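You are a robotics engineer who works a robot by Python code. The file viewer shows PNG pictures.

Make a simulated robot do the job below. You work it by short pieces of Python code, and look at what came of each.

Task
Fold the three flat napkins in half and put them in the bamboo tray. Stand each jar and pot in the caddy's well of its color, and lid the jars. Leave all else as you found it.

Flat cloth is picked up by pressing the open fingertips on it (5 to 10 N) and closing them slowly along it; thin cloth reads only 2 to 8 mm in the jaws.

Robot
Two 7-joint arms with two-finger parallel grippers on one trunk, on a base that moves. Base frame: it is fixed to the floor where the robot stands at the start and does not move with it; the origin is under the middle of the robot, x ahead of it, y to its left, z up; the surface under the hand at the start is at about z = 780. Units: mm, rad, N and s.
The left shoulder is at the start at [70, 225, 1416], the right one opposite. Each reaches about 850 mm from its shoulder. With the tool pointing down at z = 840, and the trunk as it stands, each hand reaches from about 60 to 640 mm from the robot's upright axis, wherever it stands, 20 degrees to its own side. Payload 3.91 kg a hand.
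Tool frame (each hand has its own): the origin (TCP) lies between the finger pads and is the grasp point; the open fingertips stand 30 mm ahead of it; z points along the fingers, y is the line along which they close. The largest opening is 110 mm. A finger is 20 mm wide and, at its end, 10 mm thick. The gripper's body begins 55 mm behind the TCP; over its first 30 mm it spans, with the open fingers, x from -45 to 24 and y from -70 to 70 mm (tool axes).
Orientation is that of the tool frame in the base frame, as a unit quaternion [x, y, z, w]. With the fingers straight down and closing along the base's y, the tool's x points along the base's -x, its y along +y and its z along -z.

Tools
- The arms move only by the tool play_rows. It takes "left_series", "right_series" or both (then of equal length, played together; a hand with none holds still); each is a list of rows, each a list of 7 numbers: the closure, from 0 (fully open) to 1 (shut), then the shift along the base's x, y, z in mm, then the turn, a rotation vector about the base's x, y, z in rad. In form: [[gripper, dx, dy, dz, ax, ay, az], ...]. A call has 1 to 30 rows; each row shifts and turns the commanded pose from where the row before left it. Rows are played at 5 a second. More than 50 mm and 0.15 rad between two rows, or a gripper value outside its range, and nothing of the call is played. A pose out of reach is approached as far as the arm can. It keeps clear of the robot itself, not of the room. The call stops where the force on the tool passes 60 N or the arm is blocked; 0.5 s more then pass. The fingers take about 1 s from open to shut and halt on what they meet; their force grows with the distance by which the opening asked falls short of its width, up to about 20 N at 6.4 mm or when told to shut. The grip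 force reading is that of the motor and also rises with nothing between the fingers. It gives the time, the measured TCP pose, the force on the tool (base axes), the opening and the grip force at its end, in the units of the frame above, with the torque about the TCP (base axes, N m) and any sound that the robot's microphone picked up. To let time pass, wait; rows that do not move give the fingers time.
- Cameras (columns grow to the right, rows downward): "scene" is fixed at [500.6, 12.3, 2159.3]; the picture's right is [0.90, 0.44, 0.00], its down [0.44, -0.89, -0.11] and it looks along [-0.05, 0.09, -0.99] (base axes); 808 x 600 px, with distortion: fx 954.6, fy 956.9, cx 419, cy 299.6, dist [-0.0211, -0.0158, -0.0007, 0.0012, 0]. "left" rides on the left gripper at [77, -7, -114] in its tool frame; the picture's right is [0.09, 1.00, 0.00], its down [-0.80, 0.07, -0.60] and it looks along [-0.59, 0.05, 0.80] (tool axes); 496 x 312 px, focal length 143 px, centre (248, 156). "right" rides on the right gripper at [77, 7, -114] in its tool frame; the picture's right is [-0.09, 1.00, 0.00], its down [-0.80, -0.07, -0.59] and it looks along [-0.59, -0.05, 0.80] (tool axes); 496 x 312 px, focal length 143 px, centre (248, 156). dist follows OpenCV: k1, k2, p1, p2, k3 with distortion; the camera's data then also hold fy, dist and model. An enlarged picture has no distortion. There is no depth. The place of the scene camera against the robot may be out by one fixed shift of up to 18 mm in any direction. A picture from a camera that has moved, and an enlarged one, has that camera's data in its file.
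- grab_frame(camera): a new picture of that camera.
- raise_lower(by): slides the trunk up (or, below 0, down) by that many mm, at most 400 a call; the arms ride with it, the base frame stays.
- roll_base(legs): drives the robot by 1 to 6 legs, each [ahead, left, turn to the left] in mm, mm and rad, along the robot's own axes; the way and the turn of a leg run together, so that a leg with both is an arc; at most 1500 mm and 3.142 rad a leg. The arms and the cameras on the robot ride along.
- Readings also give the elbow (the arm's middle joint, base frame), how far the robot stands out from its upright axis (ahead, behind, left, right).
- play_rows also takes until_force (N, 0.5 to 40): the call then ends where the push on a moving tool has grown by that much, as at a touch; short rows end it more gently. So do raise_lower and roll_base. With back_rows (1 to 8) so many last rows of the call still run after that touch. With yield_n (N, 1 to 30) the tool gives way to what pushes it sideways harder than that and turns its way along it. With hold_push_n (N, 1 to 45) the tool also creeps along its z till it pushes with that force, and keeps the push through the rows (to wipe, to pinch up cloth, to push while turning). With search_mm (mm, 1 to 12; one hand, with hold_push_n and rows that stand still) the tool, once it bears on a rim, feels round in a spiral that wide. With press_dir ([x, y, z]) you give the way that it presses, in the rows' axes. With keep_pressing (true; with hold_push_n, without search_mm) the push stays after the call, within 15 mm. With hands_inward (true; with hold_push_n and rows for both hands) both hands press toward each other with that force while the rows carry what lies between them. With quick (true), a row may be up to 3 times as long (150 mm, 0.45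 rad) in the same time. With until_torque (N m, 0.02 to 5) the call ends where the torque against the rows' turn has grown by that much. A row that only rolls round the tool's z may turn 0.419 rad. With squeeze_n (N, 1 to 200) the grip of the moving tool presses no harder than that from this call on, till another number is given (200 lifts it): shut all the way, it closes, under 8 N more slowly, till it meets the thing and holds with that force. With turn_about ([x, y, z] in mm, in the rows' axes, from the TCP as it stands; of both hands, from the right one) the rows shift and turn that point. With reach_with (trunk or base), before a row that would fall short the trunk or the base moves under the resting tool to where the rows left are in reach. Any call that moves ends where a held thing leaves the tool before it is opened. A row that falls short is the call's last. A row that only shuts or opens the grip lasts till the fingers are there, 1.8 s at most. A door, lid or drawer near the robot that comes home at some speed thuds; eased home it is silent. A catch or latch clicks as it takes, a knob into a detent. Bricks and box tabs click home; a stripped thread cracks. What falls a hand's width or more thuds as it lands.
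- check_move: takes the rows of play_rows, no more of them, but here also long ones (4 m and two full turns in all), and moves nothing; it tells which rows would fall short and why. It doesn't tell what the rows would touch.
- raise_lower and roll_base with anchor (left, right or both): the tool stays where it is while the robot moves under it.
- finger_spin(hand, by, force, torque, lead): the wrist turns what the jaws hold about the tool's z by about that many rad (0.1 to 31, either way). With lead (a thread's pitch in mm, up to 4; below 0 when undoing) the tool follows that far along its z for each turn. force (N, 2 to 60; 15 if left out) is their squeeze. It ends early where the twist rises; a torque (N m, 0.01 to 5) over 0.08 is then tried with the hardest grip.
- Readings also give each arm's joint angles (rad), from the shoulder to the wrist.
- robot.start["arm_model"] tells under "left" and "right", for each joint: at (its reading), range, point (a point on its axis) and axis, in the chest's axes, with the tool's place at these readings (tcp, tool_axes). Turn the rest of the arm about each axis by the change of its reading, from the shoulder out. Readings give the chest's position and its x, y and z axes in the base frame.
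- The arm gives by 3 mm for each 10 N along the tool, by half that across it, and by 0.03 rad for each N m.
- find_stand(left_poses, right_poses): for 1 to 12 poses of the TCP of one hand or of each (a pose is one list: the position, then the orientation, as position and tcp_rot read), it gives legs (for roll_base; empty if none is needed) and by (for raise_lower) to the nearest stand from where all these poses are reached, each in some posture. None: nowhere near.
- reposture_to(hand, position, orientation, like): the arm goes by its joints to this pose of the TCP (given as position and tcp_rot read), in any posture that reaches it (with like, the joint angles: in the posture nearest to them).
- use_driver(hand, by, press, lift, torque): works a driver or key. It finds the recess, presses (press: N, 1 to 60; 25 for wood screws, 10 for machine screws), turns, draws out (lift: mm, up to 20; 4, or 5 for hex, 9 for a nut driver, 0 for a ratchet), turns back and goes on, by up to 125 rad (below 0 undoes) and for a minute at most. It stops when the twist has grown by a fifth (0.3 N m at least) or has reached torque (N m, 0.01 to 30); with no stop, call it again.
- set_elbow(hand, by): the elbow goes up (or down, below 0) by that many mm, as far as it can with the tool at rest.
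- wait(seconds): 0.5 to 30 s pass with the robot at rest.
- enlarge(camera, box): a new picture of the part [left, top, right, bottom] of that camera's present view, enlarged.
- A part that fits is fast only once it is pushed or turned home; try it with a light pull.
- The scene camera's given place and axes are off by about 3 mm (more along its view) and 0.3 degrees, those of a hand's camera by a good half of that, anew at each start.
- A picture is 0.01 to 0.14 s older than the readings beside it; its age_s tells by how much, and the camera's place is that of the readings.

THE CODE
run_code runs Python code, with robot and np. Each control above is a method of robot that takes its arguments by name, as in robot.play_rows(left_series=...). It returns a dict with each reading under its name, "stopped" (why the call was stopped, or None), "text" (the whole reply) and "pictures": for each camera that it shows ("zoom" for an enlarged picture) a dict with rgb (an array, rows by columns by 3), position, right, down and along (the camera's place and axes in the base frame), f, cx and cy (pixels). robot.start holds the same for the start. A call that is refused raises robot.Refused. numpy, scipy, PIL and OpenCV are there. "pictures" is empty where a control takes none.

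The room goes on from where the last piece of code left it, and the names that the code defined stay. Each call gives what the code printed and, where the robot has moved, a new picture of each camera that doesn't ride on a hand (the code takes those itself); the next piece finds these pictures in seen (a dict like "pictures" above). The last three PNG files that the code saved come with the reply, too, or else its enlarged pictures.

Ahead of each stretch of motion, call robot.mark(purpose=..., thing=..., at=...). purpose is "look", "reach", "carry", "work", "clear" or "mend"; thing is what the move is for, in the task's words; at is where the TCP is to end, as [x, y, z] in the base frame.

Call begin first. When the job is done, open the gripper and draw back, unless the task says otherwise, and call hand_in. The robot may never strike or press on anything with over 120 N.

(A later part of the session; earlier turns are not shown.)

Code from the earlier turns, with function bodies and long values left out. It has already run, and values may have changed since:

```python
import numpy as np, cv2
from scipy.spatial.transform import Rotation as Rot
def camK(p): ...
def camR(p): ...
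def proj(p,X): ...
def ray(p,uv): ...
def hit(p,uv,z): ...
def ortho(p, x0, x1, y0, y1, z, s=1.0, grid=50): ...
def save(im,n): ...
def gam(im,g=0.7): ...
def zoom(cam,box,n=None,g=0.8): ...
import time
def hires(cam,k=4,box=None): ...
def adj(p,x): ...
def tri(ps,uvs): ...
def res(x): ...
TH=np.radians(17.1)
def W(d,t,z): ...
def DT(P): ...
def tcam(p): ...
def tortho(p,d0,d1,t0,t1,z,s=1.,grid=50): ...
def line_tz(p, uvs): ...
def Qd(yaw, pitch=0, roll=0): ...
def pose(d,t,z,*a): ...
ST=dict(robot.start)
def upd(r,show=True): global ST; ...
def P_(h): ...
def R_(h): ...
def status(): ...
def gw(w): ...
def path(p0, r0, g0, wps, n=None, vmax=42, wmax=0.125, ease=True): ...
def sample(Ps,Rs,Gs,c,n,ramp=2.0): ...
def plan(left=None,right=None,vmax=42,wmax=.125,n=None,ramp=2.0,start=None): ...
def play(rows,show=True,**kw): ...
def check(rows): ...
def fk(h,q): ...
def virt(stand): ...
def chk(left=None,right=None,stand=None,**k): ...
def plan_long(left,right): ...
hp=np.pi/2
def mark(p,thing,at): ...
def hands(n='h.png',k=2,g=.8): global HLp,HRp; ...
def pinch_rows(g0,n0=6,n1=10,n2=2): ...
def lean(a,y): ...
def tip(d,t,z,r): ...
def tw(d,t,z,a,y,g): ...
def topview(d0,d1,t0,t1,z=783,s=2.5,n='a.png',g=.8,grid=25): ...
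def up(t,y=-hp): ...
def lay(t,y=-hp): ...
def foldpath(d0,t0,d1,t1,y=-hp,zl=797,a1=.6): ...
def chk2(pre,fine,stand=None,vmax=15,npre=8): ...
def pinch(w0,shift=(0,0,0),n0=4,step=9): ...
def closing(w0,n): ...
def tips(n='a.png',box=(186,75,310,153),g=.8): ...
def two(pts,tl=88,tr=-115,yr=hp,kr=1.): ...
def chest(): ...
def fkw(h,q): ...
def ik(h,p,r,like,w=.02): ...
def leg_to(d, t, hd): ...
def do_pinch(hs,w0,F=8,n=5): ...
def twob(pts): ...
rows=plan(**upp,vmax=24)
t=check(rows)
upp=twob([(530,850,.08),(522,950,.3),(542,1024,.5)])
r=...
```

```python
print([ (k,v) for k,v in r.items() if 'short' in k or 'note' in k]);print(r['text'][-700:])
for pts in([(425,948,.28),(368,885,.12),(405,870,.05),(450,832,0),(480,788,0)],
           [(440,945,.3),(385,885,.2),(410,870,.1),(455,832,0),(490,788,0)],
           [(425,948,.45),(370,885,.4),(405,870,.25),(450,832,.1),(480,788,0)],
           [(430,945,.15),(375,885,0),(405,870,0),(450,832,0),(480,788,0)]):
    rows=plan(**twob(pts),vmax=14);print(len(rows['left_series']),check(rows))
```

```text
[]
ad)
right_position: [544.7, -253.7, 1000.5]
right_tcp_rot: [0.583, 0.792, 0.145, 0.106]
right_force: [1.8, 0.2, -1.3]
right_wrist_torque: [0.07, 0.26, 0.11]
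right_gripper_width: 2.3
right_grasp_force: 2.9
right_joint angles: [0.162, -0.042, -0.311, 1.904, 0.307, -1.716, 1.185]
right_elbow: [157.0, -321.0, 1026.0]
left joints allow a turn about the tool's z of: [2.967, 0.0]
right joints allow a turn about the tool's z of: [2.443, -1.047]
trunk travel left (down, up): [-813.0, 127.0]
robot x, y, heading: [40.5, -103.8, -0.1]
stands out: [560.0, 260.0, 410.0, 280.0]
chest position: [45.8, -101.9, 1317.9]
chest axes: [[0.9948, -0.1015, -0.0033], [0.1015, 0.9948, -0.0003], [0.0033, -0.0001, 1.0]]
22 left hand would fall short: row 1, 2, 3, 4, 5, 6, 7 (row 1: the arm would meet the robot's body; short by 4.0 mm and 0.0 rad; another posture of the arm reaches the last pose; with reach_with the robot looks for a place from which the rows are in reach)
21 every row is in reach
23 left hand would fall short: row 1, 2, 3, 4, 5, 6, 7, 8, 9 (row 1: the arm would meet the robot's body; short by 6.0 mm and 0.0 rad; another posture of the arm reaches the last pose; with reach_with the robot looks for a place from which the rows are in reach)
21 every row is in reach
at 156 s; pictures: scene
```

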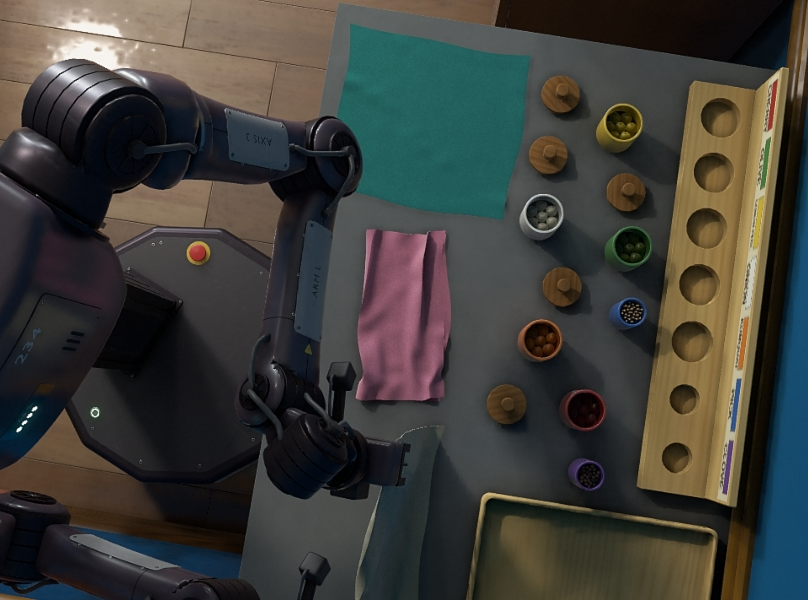

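```python
rows=plan(**twob([(430,945,.15),(382,885,0)]),vmax=14);t=check(rows);print(t)
if 'every row' in t:
    r=play(rows);hands()
    save(np.hstack([gam(tortho(x,330,600,-480,-120,782,2.3,25),.8) for x in(HLp,HRp)]),'a.png')
    p=topview(330,600,-480,-120,s=2.3,n='b.png')
```

```text
every row is in reach
t 159.0 stopped None base dt [   8. -111.] head -22.8 chest z 1317.9
  left [ 381.6 -199.2  914.8] yaw -90.3 z [ 0.001  0.006 -1.   ] w 2.3 g 3.3 F [0.8 0.9 0.8] elb [ 231.  101. 1027.] q [ 0.13  0.23 -0.82  1.91  0.77 -1.93 -1.1 ]
  right [ 381.6 -402.5  914.9] yaw -89.9 z [ 0.004 -0.002 -1.   ] w 2.3 g 2.5 F [-0.6 -2.1  1.5] elb [  32. -373. 1022.] q [ 0.11  0.05 -0.37  1.77  0.3  -1.87  1.24]
at 159 s; pictures: scene, h.png, a.png, b.png
```

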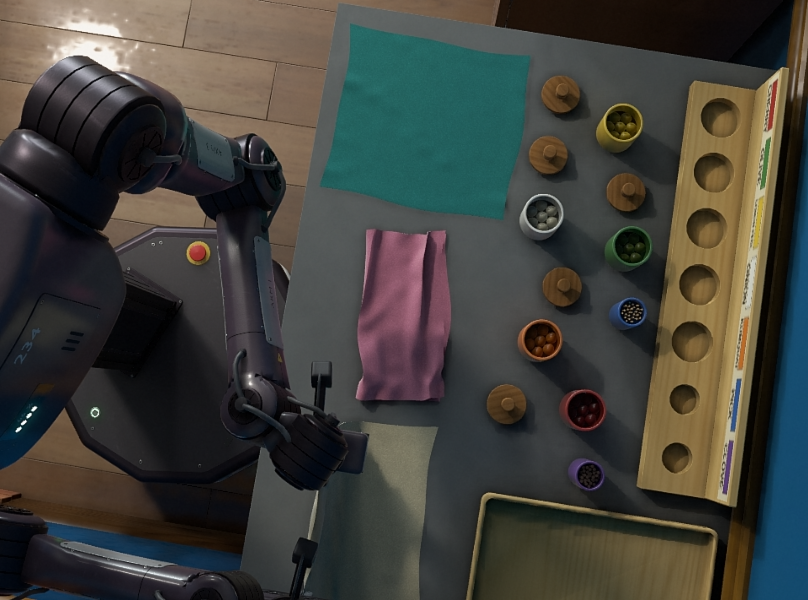

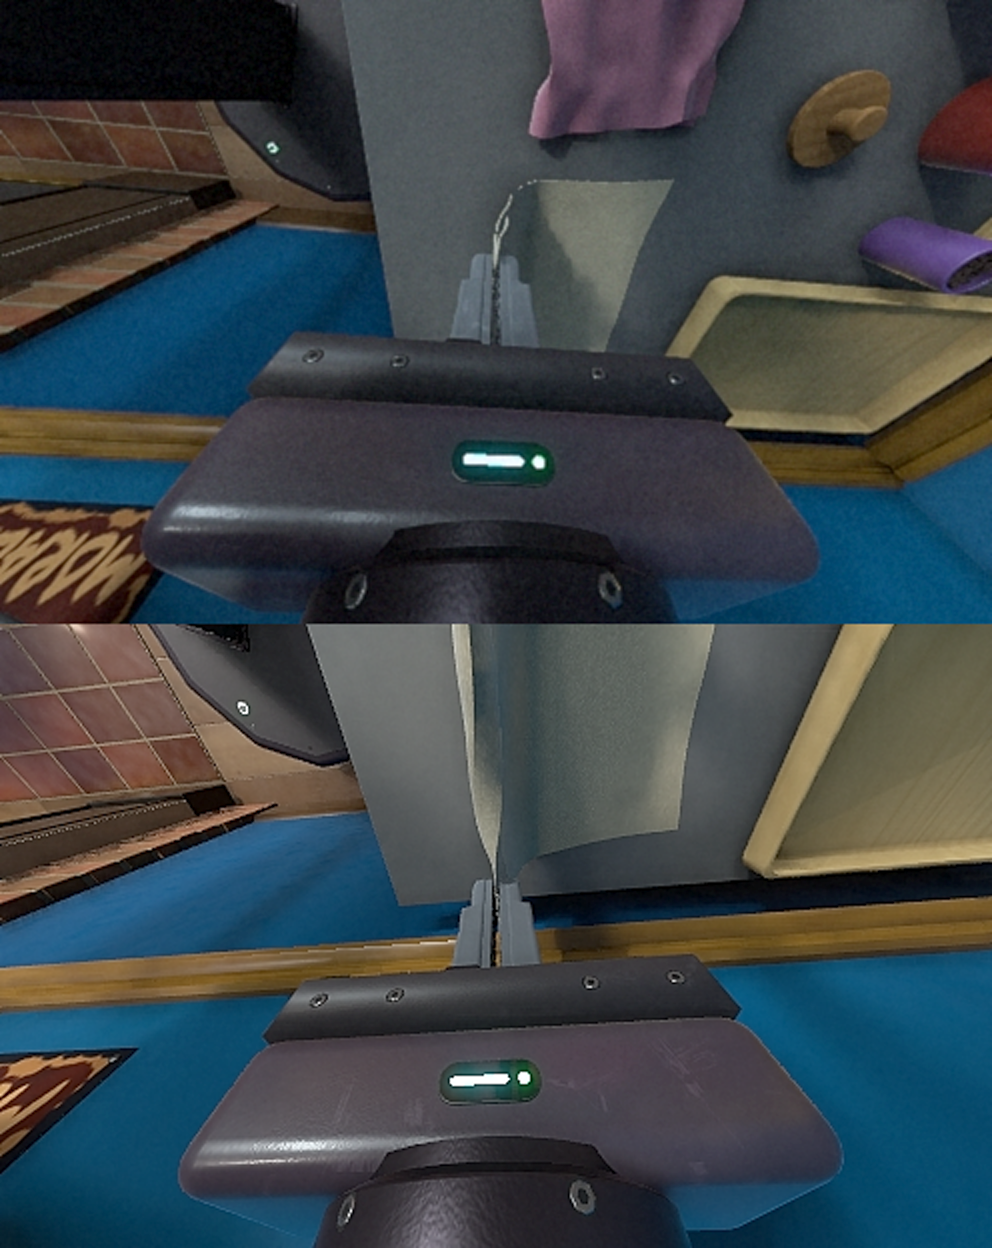

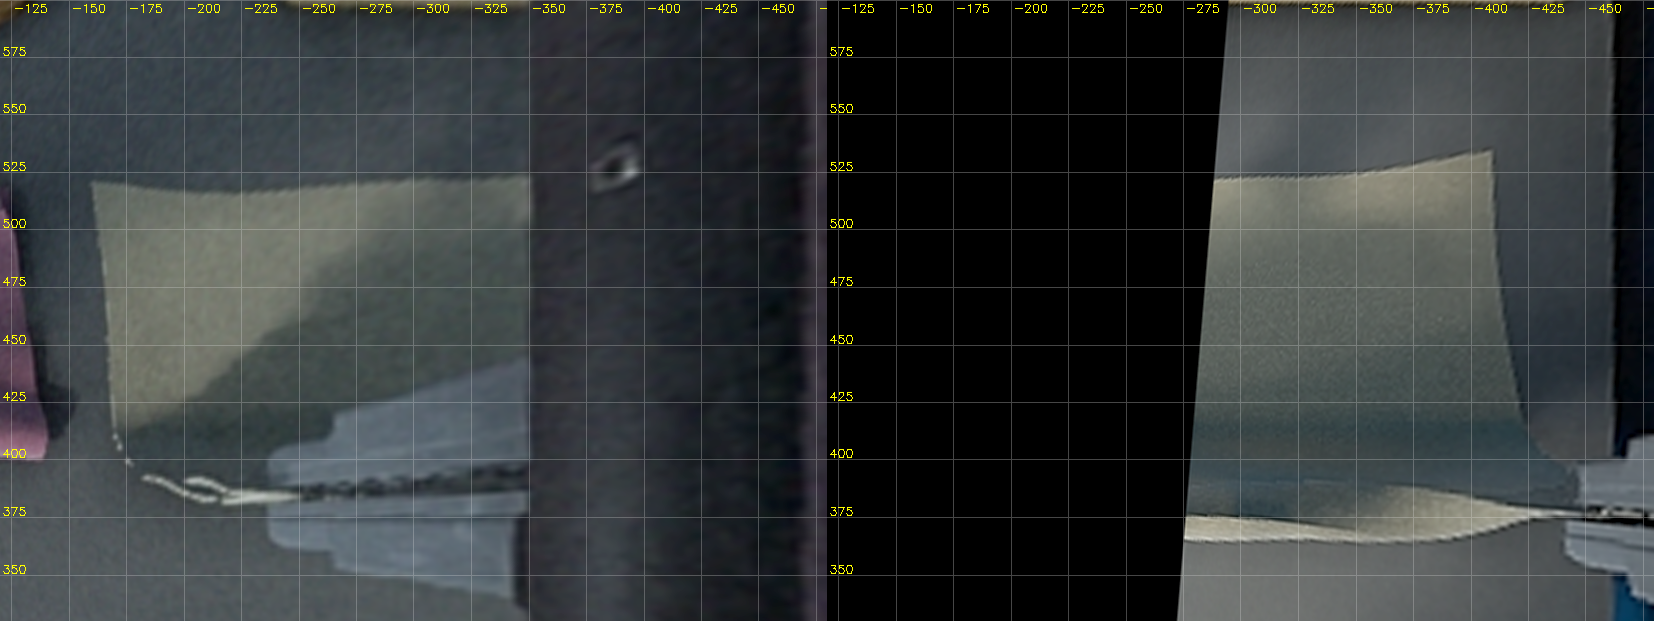

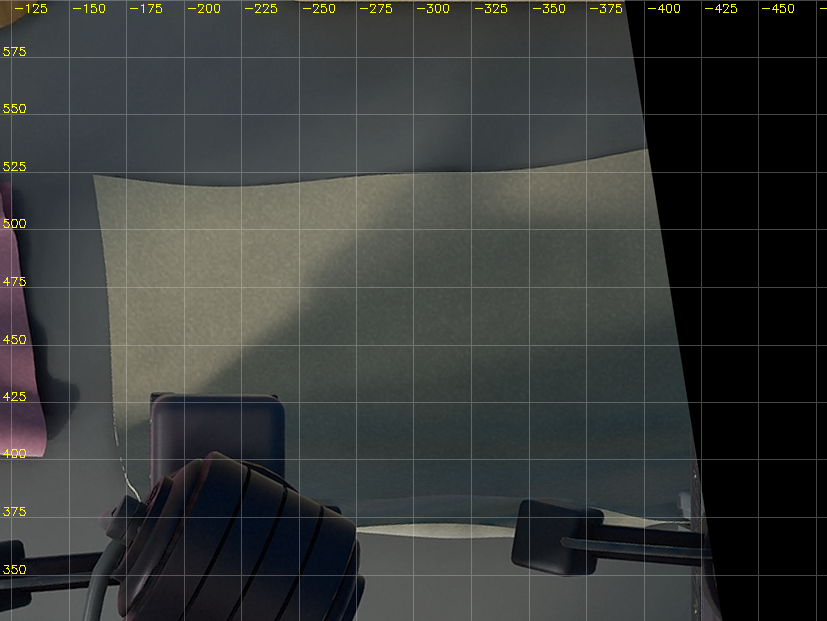

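```python
def finish(dl,tl0,tl1,dr,tr0,tr1,d0,yr=-hp,a=.45):
    def one(d1,ta,tb,y):
        f=lambda u:(d0+u*(d1-d0),ta+u*(tb-ta))
        return [tw(*f(.4),872,a*.35,y,1),tw(*f(.85),835,a*.8,y,1),tw(*f(1.06),808,a,y,1),tw(*f(1),793,a,y,1)]
    return dict(left=one(dl,tl0,tl1,-hp),right=one(dr,tr0,tr1,yr))
fin=finish(477,-199,-186,488,-402,-388,382)
rows=plan(**fin,vmax=13);t=check(rows);print(len(rows['left_series']),t)
if 'every row' in t:
    r=play(rows);hands();tips(box=(166,65,330,168))
```

```text
13 every row is in reach
t 162.1 stopped None base dt [   8. -111.] head -22.8 chest z 1318.7
  left [ 464.9 -185.9  820.3] yaw -90.0 z [ 0.43  -0.004 -0.903] w 2.3 g 3.8 F [0.4 1.3 0.2] elb [ 213.  113. 1026.] q [ 0.06  0.25 -0.83  1.64  0.77 -1.26 -1.08]
  right [ 474.9 -388.1  820.2] yaw -90.0 z [ 0.429 -0.    -0.903] w 2.3 g 2.9 F [ 2.3 -1.2  0.5] elb [  39. -314. 1024.] q [ 0.06 -0.15 -0.19  1.46  0.08 -1.1   1.26]
at 162 s; pictures: scene, h.png, a.png
```

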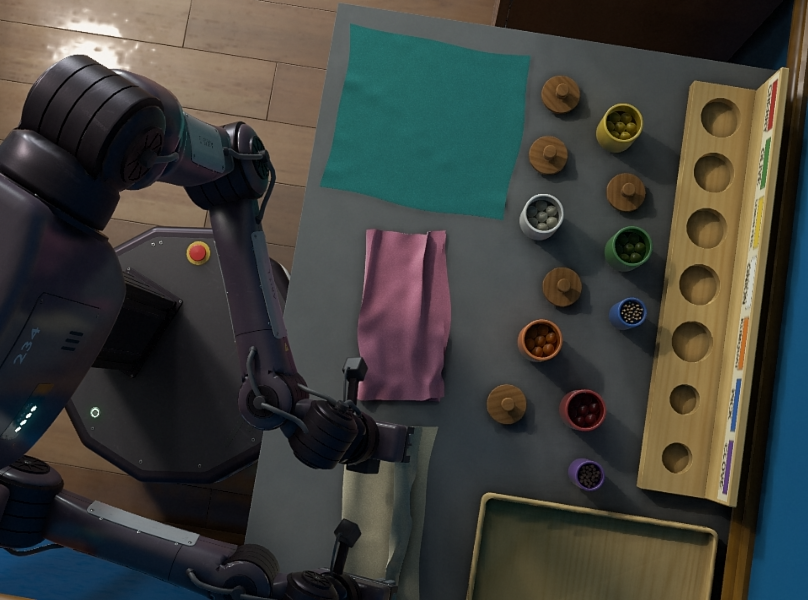

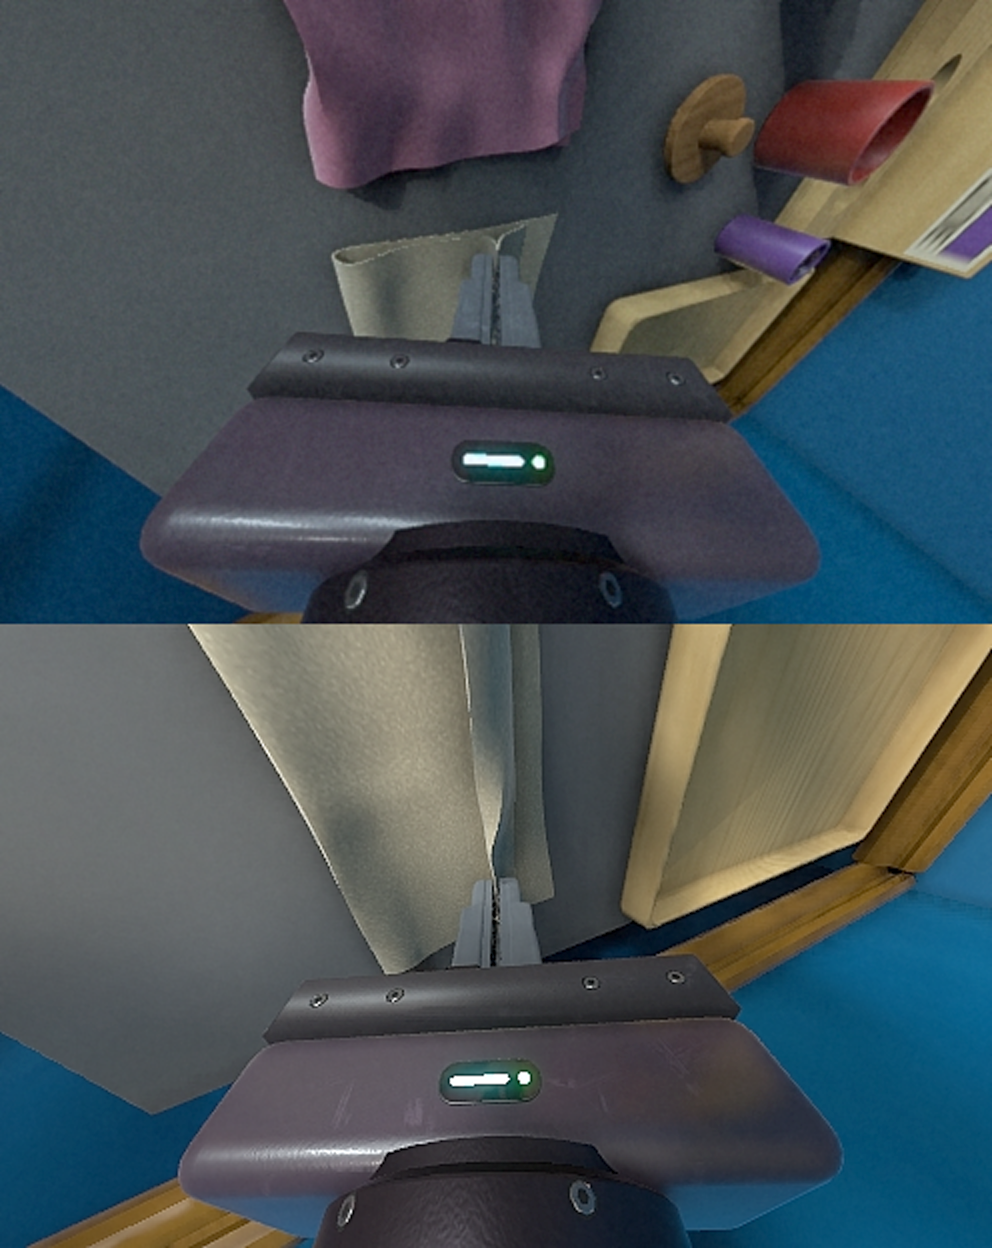

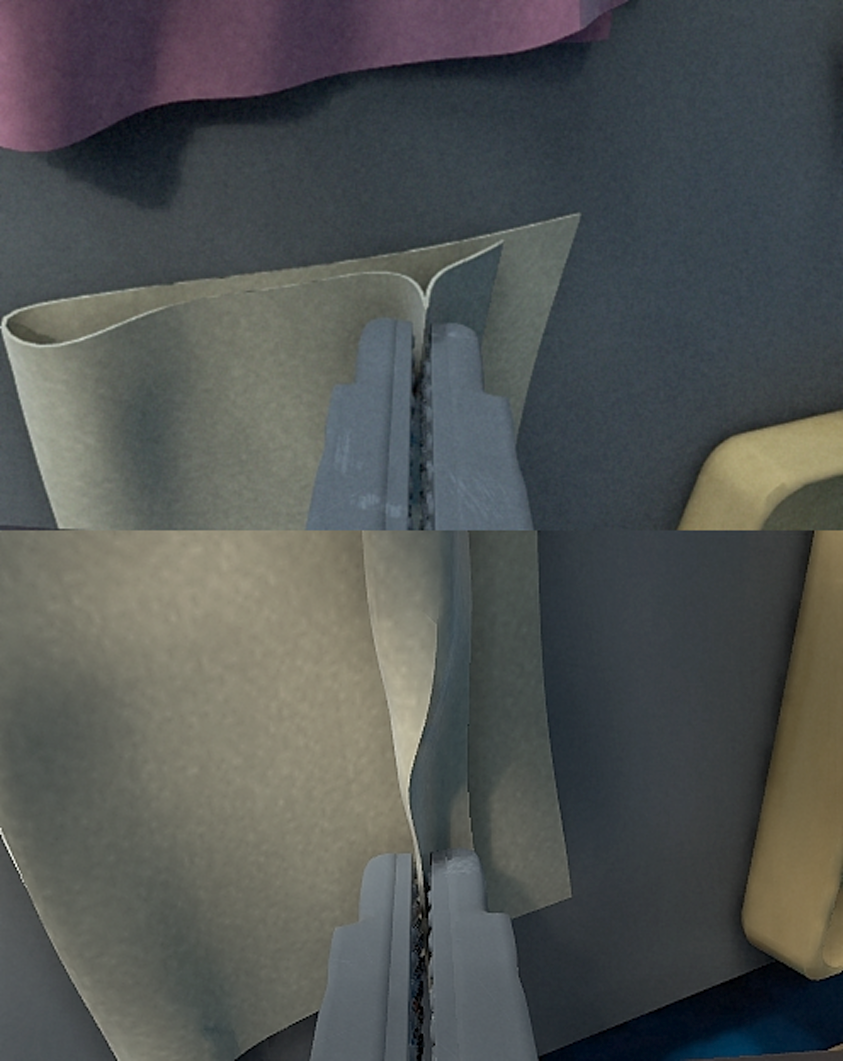

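```python
rows=plan(left=[tw(482,-186,782.2,0,-hp,1)],right=[tw(495,-388,782.2,0,-hp,1)],vmax=10,wmax=.1)
print(check(rows));r=play(rows)
sp=lambda w,dd:[[gw(w)]+list(map(float,W(dd,0,0)))+[0,0,0]]
r=play({'left_series':sp(14,5)+sp(28,6)+sp(28,0),'right_series':sp(16,6)+sp(32,7)+sp(32,0)})
tips(box=(166,65,330,168));
```

```text
every row is in reach
t 163.8 stopped None base dt [   8. -111.] head -22.8 chest z 1318.4
  left [ 481.8 -186.4  812. ] yaw -90.1 z [ 0.  0. -1.] w 2.3 g 3.5 F [0.6 2.4 2.8] elb [ 201.   34. 1023.] q [ 0.1  -0.04 -0.36  1.46  0.45 -1.57 -1.26]
  right [ 495.8 -387.9  812.8] yaw -90.1 z [ 0.002  0.004 -1.   ] w 2.3 g 3.1 F [ 0.4 -0.5  1.9] elb [ 137. -353. 1059.] q [ 0.44 -0.15 -0.28  1.02  0.08 -1.47  1.41]
t 164.9 stopped None base dt [   8. -111.] head -22.8 chest z 1318.3
  left [ 492.4 -186.1  812.5] yaw -90.1 z [ 0.  0. -1.] w 28.3 g 0.0 F [-0.1  1.1  1.5] elb [ 207.   29. 1024.] q [ 0.13 -0.04 -0.34  1.44  0.44 -1.57 -1.27]
  right [ 508.3 -387.5  812.1] yaw -90.0 z [ 0.002  0.004 -1.   ] w 32.2 g 0.0 F [ 0.1 -1.8  0.3] elb [ 152. -354. 1067.] q [ 0.49 -0.17 -0.28  0.94  0.08 -1.44  1.41]
at 165 s; pictures: scene, a.png
```

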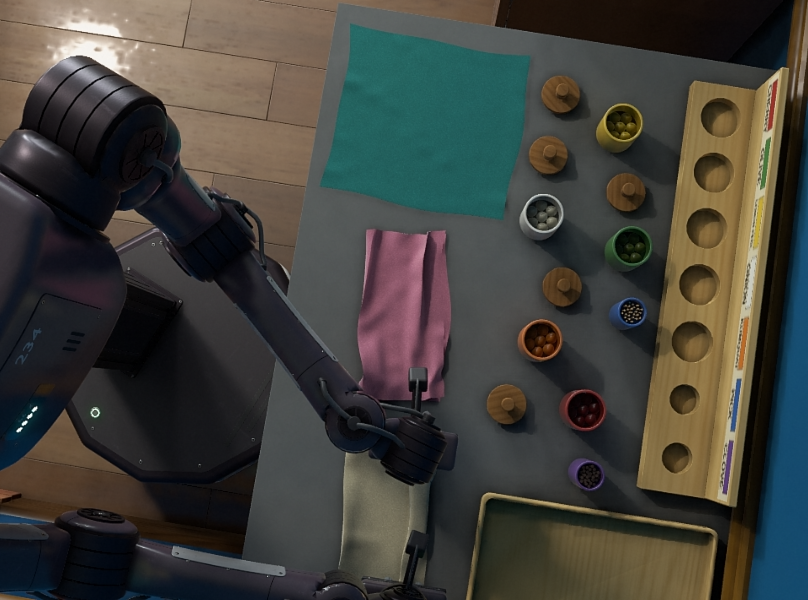

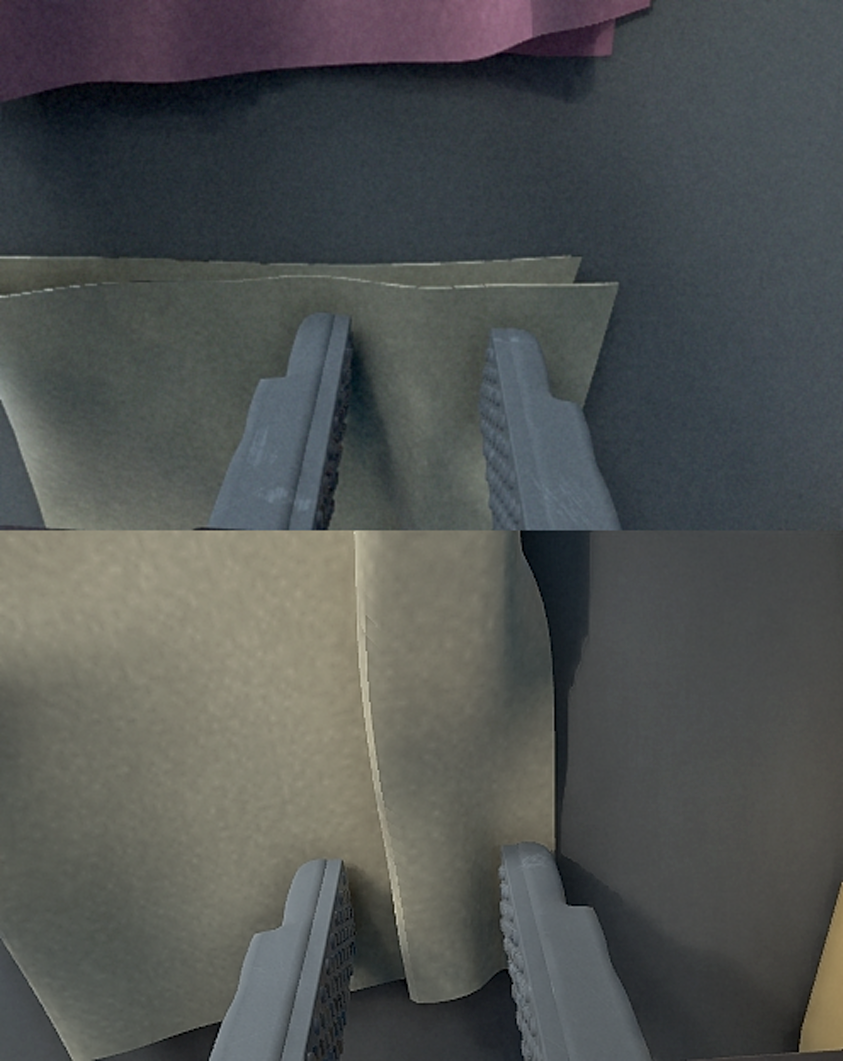

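```python
def RF(x,y,z):
    b=ST['robot x, y, heading'];c,s=np.cos(b[2]),np.sin(b[2]);return np.array([b[0]+c*x-s*y,b[1]+s*x+c*y,z])
hd=lambda:ST['robot x, y, heading'][2]-TH
rows=plan(left=[(W(492,-186,845),Qd(-hp),gw(30)),(W(490,-100,910),Qd(-hp),None),(RF(400,290,930),Qd(-hp+hd()),gw(44))],
          right=[(W(508,-387,845),Qd(-hp),gw(34)),(W(490,-350,875),Qd(-1.1),gw(44)),(W(463,-215,860),Qd(0),gw(56))],ramp=2.5,vmax=32)
t=check(rows);print(len(rows['left_series']),t)
if 'every row' in t:
    mark('reach','beige napkin',W(463,-212,813))
    r=play(rows);hands()
    save(gam(tortho(HRp,340,600,-480,-100,783,2.5,25),.8),'a.png')
```

```text
16 every row is in reach
t 171.1 stopped None base dt [   8. -111.] head -22.8 chest z 1318.7
  left [489.8   1.2 929.5] yaw -112.8 z [ 0.001  0.003 -1.   ] w 44.4 g 0.0 F [-0.2  1.  -1.1] elb [ 160.  108. 1021.] q [-0.12  0.11  0.06  2.02  0.33 -1.92 -1.92]
  right [ 463.1 -215.2  860.6] yaw 0.1 z [-0.001 -0.004 -1.   ] w 55.2 g 0.0 F [ 1.8 -0.6  1. ] elb [ 189. -348. 1097.] q [ 0.65 -0.21 -0.65  0.9  -1.44 -1.34  1.68]
at 171 s; pictures: scene, h.png, a.png
```

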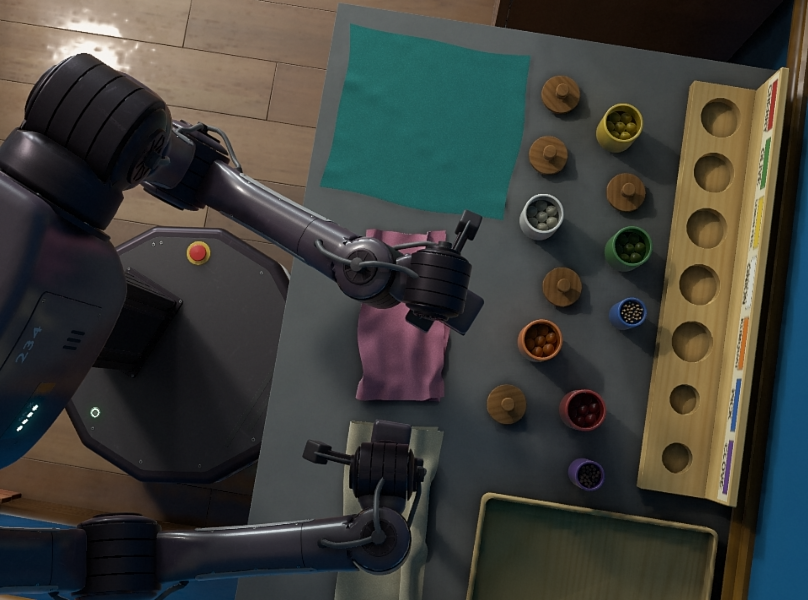

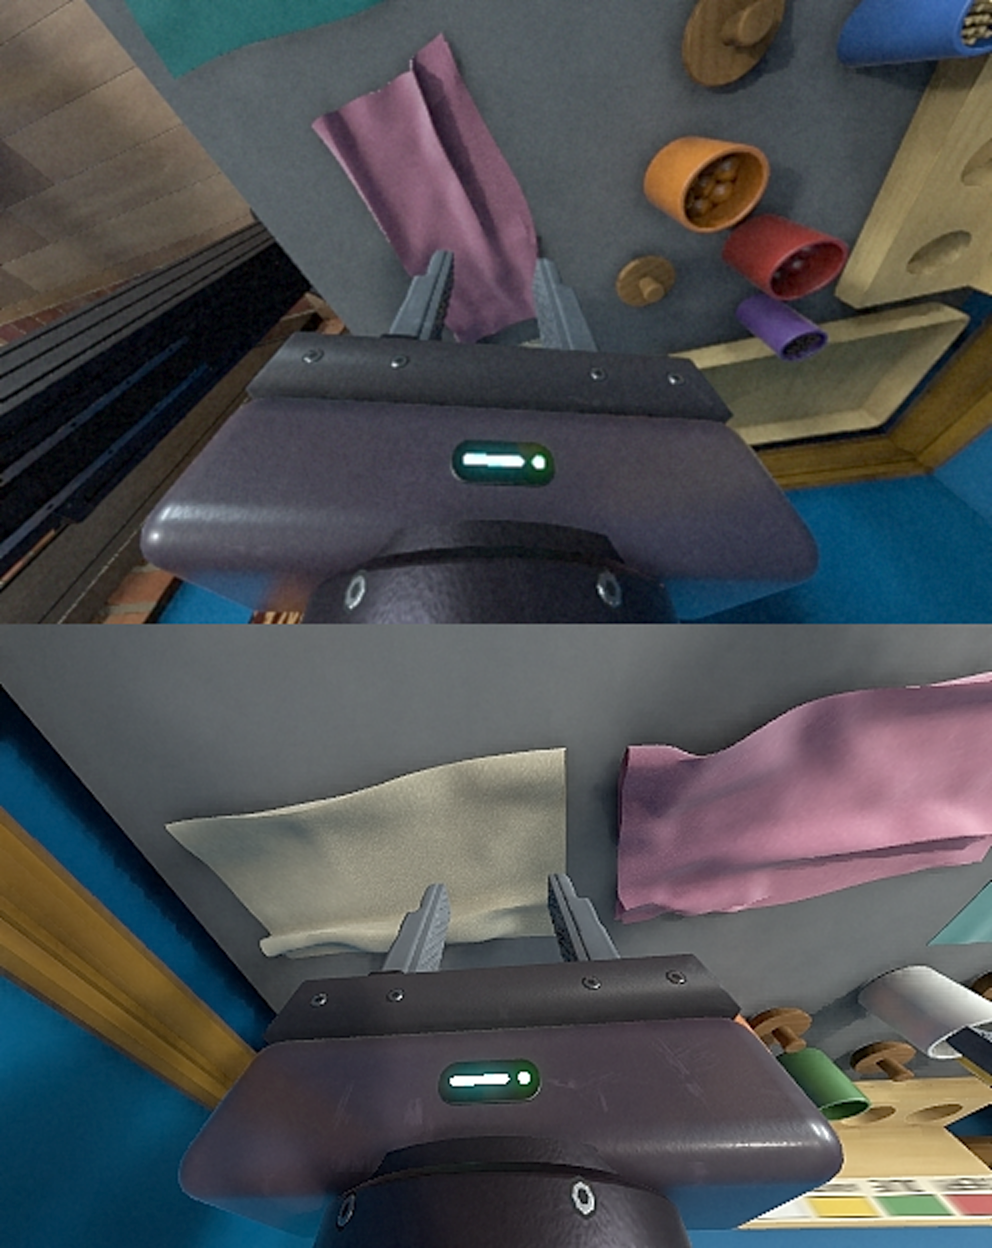

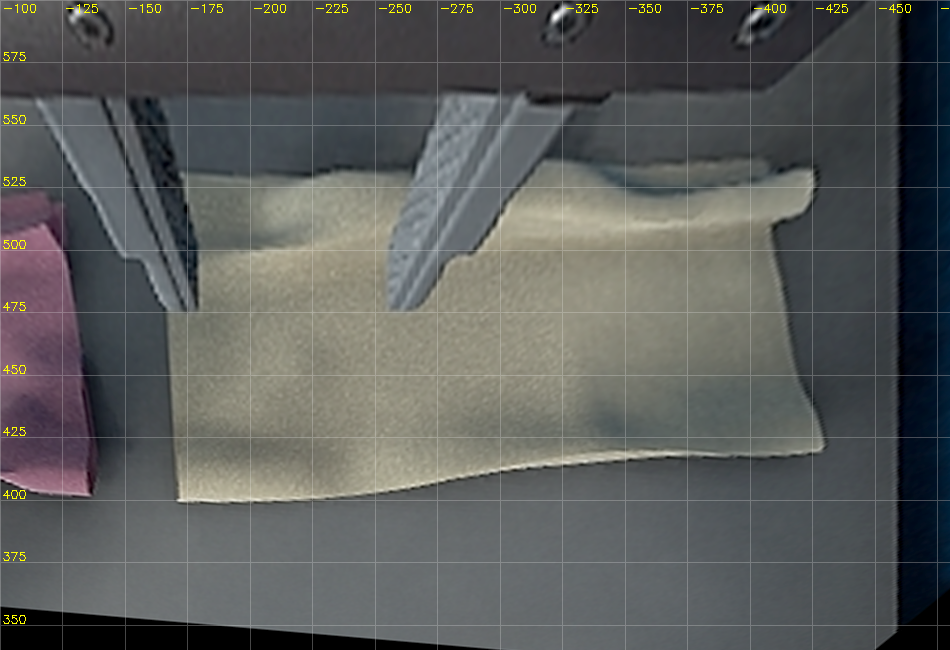

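```python
def traypath(t,y,dz=0,de=845):
    return [tw(640,t,950+dz,.45,y,1),tw(735,t,885+dz,.5,y,1),tw(de-45,t,845+dz,.5,y,1),tw(de+6,t,812+dz,.45,y,1),tw(de,t,798+dz,.45,y,1),tw(de+4,t,788.5+dz,0,y,1)]
for st in[(110,-110,20,1270),(130,-110,20,1319),(160,-90,10,1319),(210,-60,0,1319),(140,-130,15,1290)]:
    stand=(st[0],st[1],np.radians(st[2]),st[3]);print(st)
    lw=(W(st[0],st[1],930)+Rot.from_euler('z',TH+stand[2]).apply([400,290,0]),Qd(-hp+stand[2]),.6)
    chk2(dict(right=[tw(540,-340,985,.3,-hp,1)]),dict(right=traypath(-340,-hp)),stand,vmax=20,npre=8)
    chk2(dict(right=[(W(462,-88,860),Qd(0),.6),(W(462,-88,813),Qd(0),.6)]),dict(right=[tw(475,-150,880,0,0,1),tw(540,-300,975,.3,1.,1),tw(580,-350,975,.35,hp,1)]+traypath(-350,hp)),stand,vmax=30,npre=5)
```

```text
(110, -110, 20, 1270)
30 right hand would fall short: row 1, 2, 3, 4, 5, 6, 7, 8, 9, 10, 11, 12, 13, 14, 15, 16, 17, 18, 19, 20, 21, 22, 23 (row 1: the arm would meet the robot's body; short by 57.0 mm and 0.262 rad; another posture of the arm reaches the last pose)
30 right hand would fall short: row 1, 2, 3, 4, 5, 6, 7, 8, 9, 10, 11, 12, 13, 14, 15, 16, 17, 18, 19, 20, 21, 22, 23, 24, 25, 26, 27, 28, 29, 30 (row 1: the arm would meet the robot's body; short by 86.0 mm and 0.175 rad; another posture of the arm reaches the last pose)
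(130, -110, 20, 1319)
30 right hand would fall short: row 1, 2, 3, 4, 5, 6, 7, 8, 9, 10, 11, 12, 13, 14, 15, 16, 17, 18, 19, 20, 21 (row 1: the arm would meet the robot's body; short by 55.0 mm and 0.262 rad; another posture of the arm reaches the last pose)
30 right hand would fall short: row 1, 2, 3, 4, 5, 6, 7, 8, 9, 10, 11, 12, 13, 14, 15, 16, 17, 18, 19, 20, 21, 22, 23, 24, 25, 26, 27, 28, 29, 30 (row 1: the arm would meet the robot's body; short by 82.0 mm and 0.157 rad; another posture of the arm reaches the last pose)
(160, -90, 10, 1319)
30 right hand would fall short: row 1, 2, 3, 4, 5, 6, 7, 8, 9, 10, 11, 12, 13, 14, 15, 16, 17, 18, 19 (row 1: the arm would meet the robot's body; short by 48.0 mm and 0.244 rad; another posture of the arm reaches the last pose)
30 right hand would fall short: row 1, 2, 3, 4, 5, 6, 7, 8, 9, 10, 11, 12, 13, 14, 15, 16, 17, 18, 19, 20, 21, 22, 23, 24, 25, 26, 30 (row 1: the arm would meet the robot's body; short by 78.0 mm and 0.122 rad; another posture of the arm reaches the last pose)
(210, -60, 0, 1319)
30 right hand would fall short: row 1, 2, 3, 4, 5, 6, 7, 8, 9, 10, 11, 12, 13, 14, 15, 16, 17, 18 (row 1: the arm would meet the robot's body; short by 45.0 mm and 0.209 rad; another posture of the arm reaches the last pose)
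30 right hand would fall short: row 1, 2, 3, 4, 5, 6, 7, 8, 9, 10, 11, 12, 13, 14, 15, 16, 17, 18, 19, 20, 21, 22, 23, 24, 25 (row 1: the arm would meet the robot's body; short by 88.0 mm and 0.087 rad; another posture of the arm reaches the last pose)
(140, -130, 15, 1290)
30 right hand would fall short: row 1, 2, 3, 4, 5, 6, 7, 8, 9, 10, 11, 12, 13, 14, 15, 16, 17, 18, 19, 20 (row 1: the arm would meet the robot's body; short by 50.0 mm and 0.244 rad; another posture of the arm reaches the last pose)
30 right hand would fall short: row 1, 2, 3, 4, 5, 6, 7, 8, 9, 10, 11, 12, 13, 14, 15, 16, 17, 18, 19, 20, 21, 22, 23, 24, 25, 26, 27, 28, 29, 30 (row 1: the arm would meet the robot's body; short by 71.0 mm and 0.157 rad; another posture of the arm reaches the last pose)
at 171 s; pictures: scene
```

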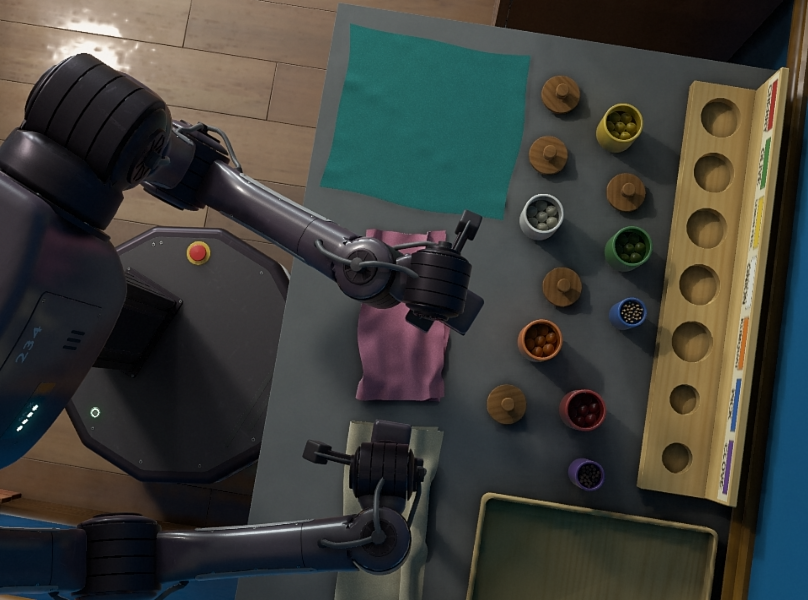

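```python
pre=dict(right=[(W(466,-204,813),Qd(0),.6)])
for lift in([tw(468,-225,850,0,-.1,1),tw(480,-300,940,.1,-.7,1),tw(520,-345,985,.3,-hp+.0,1)],
            [tw(468,-225,850,0,-.1,1),tw(470,-300,940,.1,-.7,1),tw(480,-370,990,.3,-hp-.4,1)]):
    chk2(pre,dict(right=lift),None,vmax=20,npre=3)
```

```text
21 right hand would fall short: row 14, 15, 16, 17, 18, 19, 20 (row 14: joint 5, 7 at its end (1 is at the shoulder); short by 4.0 mm and 0.035 rad; another posture of the arm reaches the last pose)
24 right hand would fall short: row 14, 15, 16, 17, 18, 19, 20, 21, 22, 23 (row 14: joint 5, 7 at its end (1 is at the shoulder); short by 9.0 mm and 0.087 rad; another posture of the arm reaches the last pose)
at 171 s; pictures: scene
```

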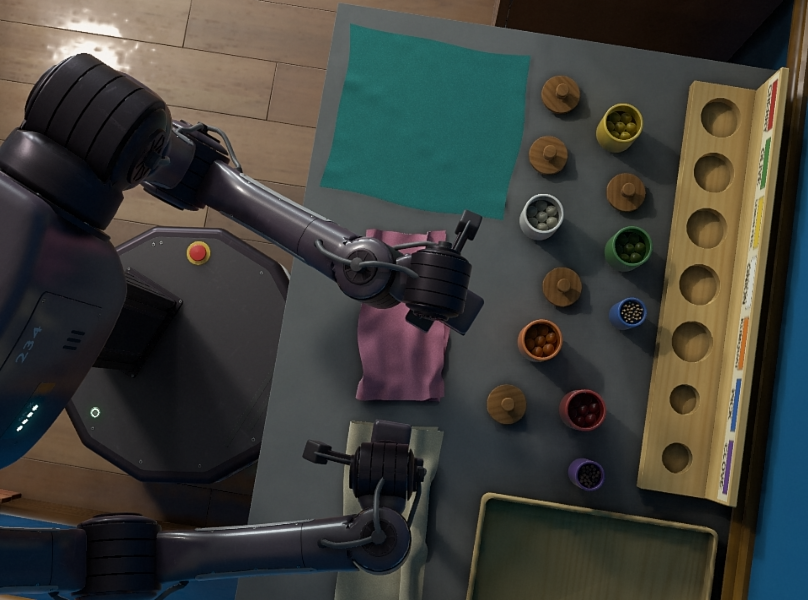

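```python
for lift in([tw(470,-220,835,.25,0,1),tw(478,-275,900,.45,-.3,1),tw(495,-340,965,.45,-.9,1),tw(520,-360,988,.4,-hp,1)],
            [tw(470,-225,825,.3,0,1),tw(478,-300,875,.55,-.3,1),tw(495,-350,950,.55,-.9,1),tw(520,-360,988,.45,-hp,1)],
            [tw(470,-220,835,.35,0,1),tw(478,-275,900,.7,0,1),tw(495,-340,965,.7,-.7,1),tw(520,-360,988,.5,-hp,1)]):
    chk2(pre,dict(right=lift),None,vmax=18,npre=3)
# own emulation of the arm (least joint motion) to see where the elbow goes
def emul(h,wps,q=None,n=40,pull=.03):
    q=np.array(ST[h+'_joint angles']) if q is None else q.copy()
    p,Rm,_=fkw(h,q);rows=sample(*path(p,Rot.from_matrix(Rm),1,wps),n,0);r=Rot.from_matrix(Rm);out=[]
    rest=np.array([.2,0,0,1.5,0,-1.4,q[6]])
    for w in rows:
        p=p+np.array(w[1:4]);r=Rot.from_rotvec(w[4:])*r;rest[6]=q[6]
        q,e=ik(h,p,r,q+pull*(rest-q));out.append((q,DT(fkw(h,q)[2][3]),e))
    return out
o=emul('right',pre['right']+[tw(470,-220,835,.25,0,1),tw(478,-275,900,.45,-.3,1),tw(495,-340,965,.45,-.9,1),tw(520,-360,988,.4,-hp,1)],pull=0)
for q,e,err in o[::5]+o[-1:]: print(q.round(2),e.round(0),round(err,2))
```

```text
23 right hand would fall short: row 19, 20, 21, 22 (row 19: joint 5, 7 at its end (1 is at the shoulder); short by 9.0 mm and 0.122 rad; another posture of the arm reaches the last pose)
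23 every row is in reach
25 every row is in reach
[ 0.66 -0.19 -0.75  0.85 -1.27 -1.25  1.56] [ 189. -353. 1097.] 0.0
[ 0.6  -0.06 -0.87  1.1  -1.13 -1.19  1.55] [ 164. -382. 1079.] 0.0
[ 0.5   0.09 -0.81  1.46 -1.14 -1.24  1.69] [ 126. -417. 1063.] 0.0
[ 0.44  0.17 -0.69  1.64 -1.12 -1.27  1.8 ] [ 100. -434. 1055.] 0.0
[ 0.35  0.01 -0.38  1.66 -1.31 -1.43  1.92] [  99. -386. 1043.] 0.0
[ 0.32 -0.15 -0.16  1.67 -1.32 -1.57  1.96] [ 107. -344. 1044.] 0.0
[ 0.33 -0.22 -0.09  1.66 -1.22 -1.64  2.04] [ 118. -328. 1049.] 0.0
[ 0.36 -0.25 -0.07  1.64 -1.1  -1.68  2.16] [ 127. -323. 1054.] 0.0
[ 0.38 -0.25 -0.07  1.61 -1.   -1.68  2.27] [ 133. -325. 1057.] 0.0
at 171 s; pictures: scene
```

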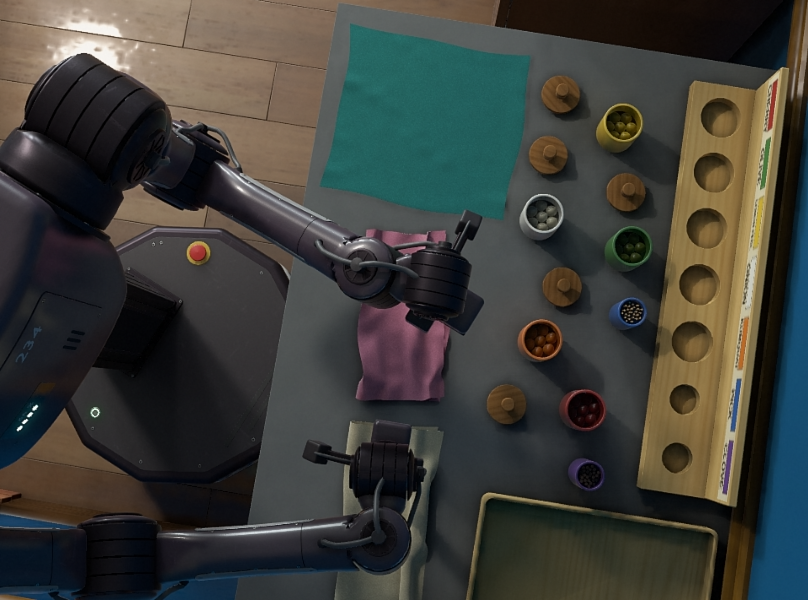

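```python
def emulv(h,stand,wps,q0=None,n=30,pull=.05,show=4):
    v=virt(stand);vw=[v(*w) for w in wps]
    b=ST['robot x, y, heading'];A=Rot.from_euler('z',b[2]-(TH+stand[2]));o=W(stand[0],stand[1],stand[3]);o2=np.array([b[0],b[1],ST['chest position'][2]])
    back=lambda P:A.inv().apply(P-o2)+o
    q,e=ik(h,vw[0][0],vw[0][1],np.array([0,0,0,1.6,0,-1.5,0.]) if q0 is None else q0)
    for _ in range(20):
        rest=np.array([q[0],0,0,q[3],0,q[5],q[6]]);q,e=ik(h,vw[0][0],vw[0][1],rest)
    o_=emul(h,vw[1:],q,n,pull)
    Dv_=lambda e:DT(back(W(*e)))
    print(' start',q.round(2),DT(back(fkw(h,q)[2][3])).round(0),round(e,2))
    for q,e,err in o_[show-1::show]+o_[-1:]: print('  ',q.round(2),Dv_(e).round(0),round(err,2))
for st in[(150,-10,15,1300),(120,-40,20,1290)]:
    stand=(st[0],st[1],np.radians(st[2]),st[3]);print(st)
    emulv('right',stand,[(W(466,-204,813),Qd(0),1),tw(475,-230,850,.05,-.1,1),tw(505,-300,940,.2,-.7,1),tw(560,-340,975,.35,-hp,1)]+traypath(-340,-hp))
    emulv('right',stand,[(W(462,-88,813),Qd(0),1),tw(470,-80,870,.05,0,1),tw(510,-130,965,.2,.5,1),tw(550,-300,980,.35,1.3,1),tw(590,-350,970,.4,hp,1)]+traypath(-350,hp))
```

```text
(150, -10, 15, 1300)
 start [-0.64 -0.14  0.18  2.15  0.06 -1.5  -0.03] [ 109. -212. 1050.] 0.0
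   [-0.57 -0.27  0.38  2.43  0.17 -1.71 -0.07] [ 120. -174. 1045.] 0.0
   [-0.42 -0.28  0.56  2.5   0.31 -1.82  0.07] [ 158. -165. 1027.] 0.0
   [-0.3  -0.24  0.65  2.49  0.42 -1.88  0.33] [ 191. -168. 1014.] 0.0
   [-0.21 -0.17  0.67  2.42  0.49 -1.87  0.69] [ 221. -182. 1006.] 0.0
   [ 0.12 -0.2   0.7   2.01  0.46 -1.53  0.63] [ 311. -148. 1008.] 0.0
   [ 0.42 -0.1   0.79  1.42  0.32 -1.2   0.7 ] [ 402. -157. 1032.] 0.0
   [ 0.6   0.17  0.57  0.87  0.38 -1.24  0.87] [ 465. -220. 1067.] 0.0
   [ 0.9   0.35  0.36  0.3   0.24 -1.24  1.11] [ 527. -255. 1142.] 0.0
 start [-0.52  0.15 -0.24  2.09 -0.09 -1.54  0.63] [ 158. -279. 1033.] 0.0
   [-0.47  0.16 -0.26  2.41 -0.13 -1.85  0.52] [ 175. -279. 1026.] 0.0
   [-0.36 -0.39  0.22  2.5  -0.8  -1.94  0.02] [ 169. -122. 1033.] 1.13
   [-0.26 -0.39  0.53  2.5  -0.39 -1.84 -1.04] [ 194. -120. 1024.] 2.4
   [-0.05 -0.36  0.82  2.43  0.07 -1.81 -2.15] [ 250. -118. 1014.] 0.0
   [ 0.14 -0.24  0.82  2.03  0.1  -1.55 -2.29] [ 313. -138. 1010.] 0.0
   [ 0.35 -0.06  0.78  1.44  0.12 -1.23 -2.23] [ 389. -175. 1023.] 0.0
   [ 0.56  0.21  0.55  0.89  0.21 -1.26 -2.1 ] [ 458. -233. 1063.] 0.0
   [ 0.91  0.39  0.34  0.27  0.12 -1.23 -1.94] [ 527. -265. 1146.] 0.0
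(120, -40, 20, 1290)
 start [-0.59 -0.12  0.18  2.15  0.07 -1.55  0.06] [ 109. -245. 1032.] 0.0
   [-0.54 -0.22  0.37  2.43  0.18 -1.76  0.05] [ 115. -218. 1028.] 0.0
   [-0.41 -0.22  0.55  2.5   0.31 -1.85  0.2 ] [ 148. -209. 1013.] 0.0
   [-0.3  -0.19  0.63  2.49  0.4  -1.9   0.47] [ 179. -208. 1002.] 0.0
   [-0.21 -0.12  0.66  2.43  0.47 -1.88  0.82] [ 209. -218.  994.] 0.0
   [ 0.11 -0.15  0.69  2.01  0.44 -1.54  0.75] [ 296. -180.  995.] 0.0
   [ 0.41 -0.04  0.78  1.41  0.31 -1.21  0.81] [ 388. -182. 1020.] 0.0
   [ 0.61  0.22  0.58  0.86  0.34 -1.25  0.97] [ 457. -237. 1061.] 0.0
   [ 0.97  0.44  0.33  0.18  0.1  -1.21  1.29] [ 526. -273. 1154.] 0.0
 start [-0.46  0.1  -0.21  2.07 -0.08 -1.6   0.66] [ 164. -290. 1013.] 0.0
   [-0.38  0.11 -0.22  2.38 -0.13 -1.91  0.55] [ 186. -285. 1005.] 0.0
   [-0.29 -0.39  0.24  2.5  -0.76 -1.99  0.05] [ 167. -143. 1017.] 0.02
   [-0.19 -0.39  0.57  2.5  -0.48 -1.89 -0.91] [ 193. -140. 1011.] 1.92
   [-0.   -0.36  0.87  2.43 -0.08 -1.83 -1.97] [ 243. -136. 1004.] 0.0
   [ 0.14 -0.2   0.85  2.03 -0.02 -1.56 -2.1 ] [ 299. -165.  998.] 0.0
   [ 0.33  0.02  0.76  1.44  0.03 -1.24 -2.05] [ 374. -206. 1011.] 0.0
   [ 0.56  0.27  0.56  0.87  0.12 -1.27 -1.96] [ 450. -254. 1057.] 0.0
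   [ 0.99  0.48  0.29  0.12  0.   -1.19 -1.78] [ 529. -282. 1162.] 0.11
at 171 s; pictures: none, as the robot has not moved
```

```python
SP=(20,-20,np.radians(5),1319)
lg=leg_to(*SP[:3]);print(lg)
mark('reach','beige napkin',W(466,-204,813))
r=upd(robot.roll_base(legs=[lg],anchor='right'))
pre=dict(right=[(W(466,-204,813),Qd(0),.6)])
for lift in([tw(468,-225,850,0.1,-.1,1),tw(474,-295,925,.25,-.7,1),tw(480,-340,968,.35,-hp,1)],
            [tw(468,-225,850,0.,-.1,1),tw(474,-295,925,.1,-.7,1),tw(480,-340,968,.15,-hp,1)]):
    chk2(pre,dict(right=lift),None,vmax=20,npre=3)
```

```text
[-2.475620827880528, 92.75876551519164, 0.4857177646907469]
t 172.1 stopped None base dt [  11. -107.] head -21.9 chest z 1318.7
  left [488.5  13.2 929.7] yaw -111.7 z [ 0.001  0.003 -1.   ] w 44.4 g 0.1 F [-0.6  0.6 -1.5] elb [ 156.  114. 1021.] q [-0.12  0.11  0.06  2.02  0.33 -1.92 -1.92]
  right [ 463.2 -215.8  860.4] yaw 0.1 z [-0.003 -0.004 -1.   ] w 55.2 g 0.0 F [ 1.9 -0.9  0.3] elb [ 192. -347. 1093.] q [ 0.64 -0.19 -0.62  0.92 -1.48 -1.35  1.7 ]
20 right hand would fall short: row 14, 15, 16, 17, 18, 19 (row 14: joint 5, 7 at its end (1 is at the shoulder); short by 11.0 mm and 0.122 rad; another posture of the arm reaches the last pose)
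20 right hand would fall short: row 13, 14, 15, 16, 17, 18, 19 (row 13: joint 5, 7 at its end (1 is at the shoulder); short by 4.0 mm and 0.035 rad; another posture of the arm reaches the last pose)
at 172 s; pictures: scene
```

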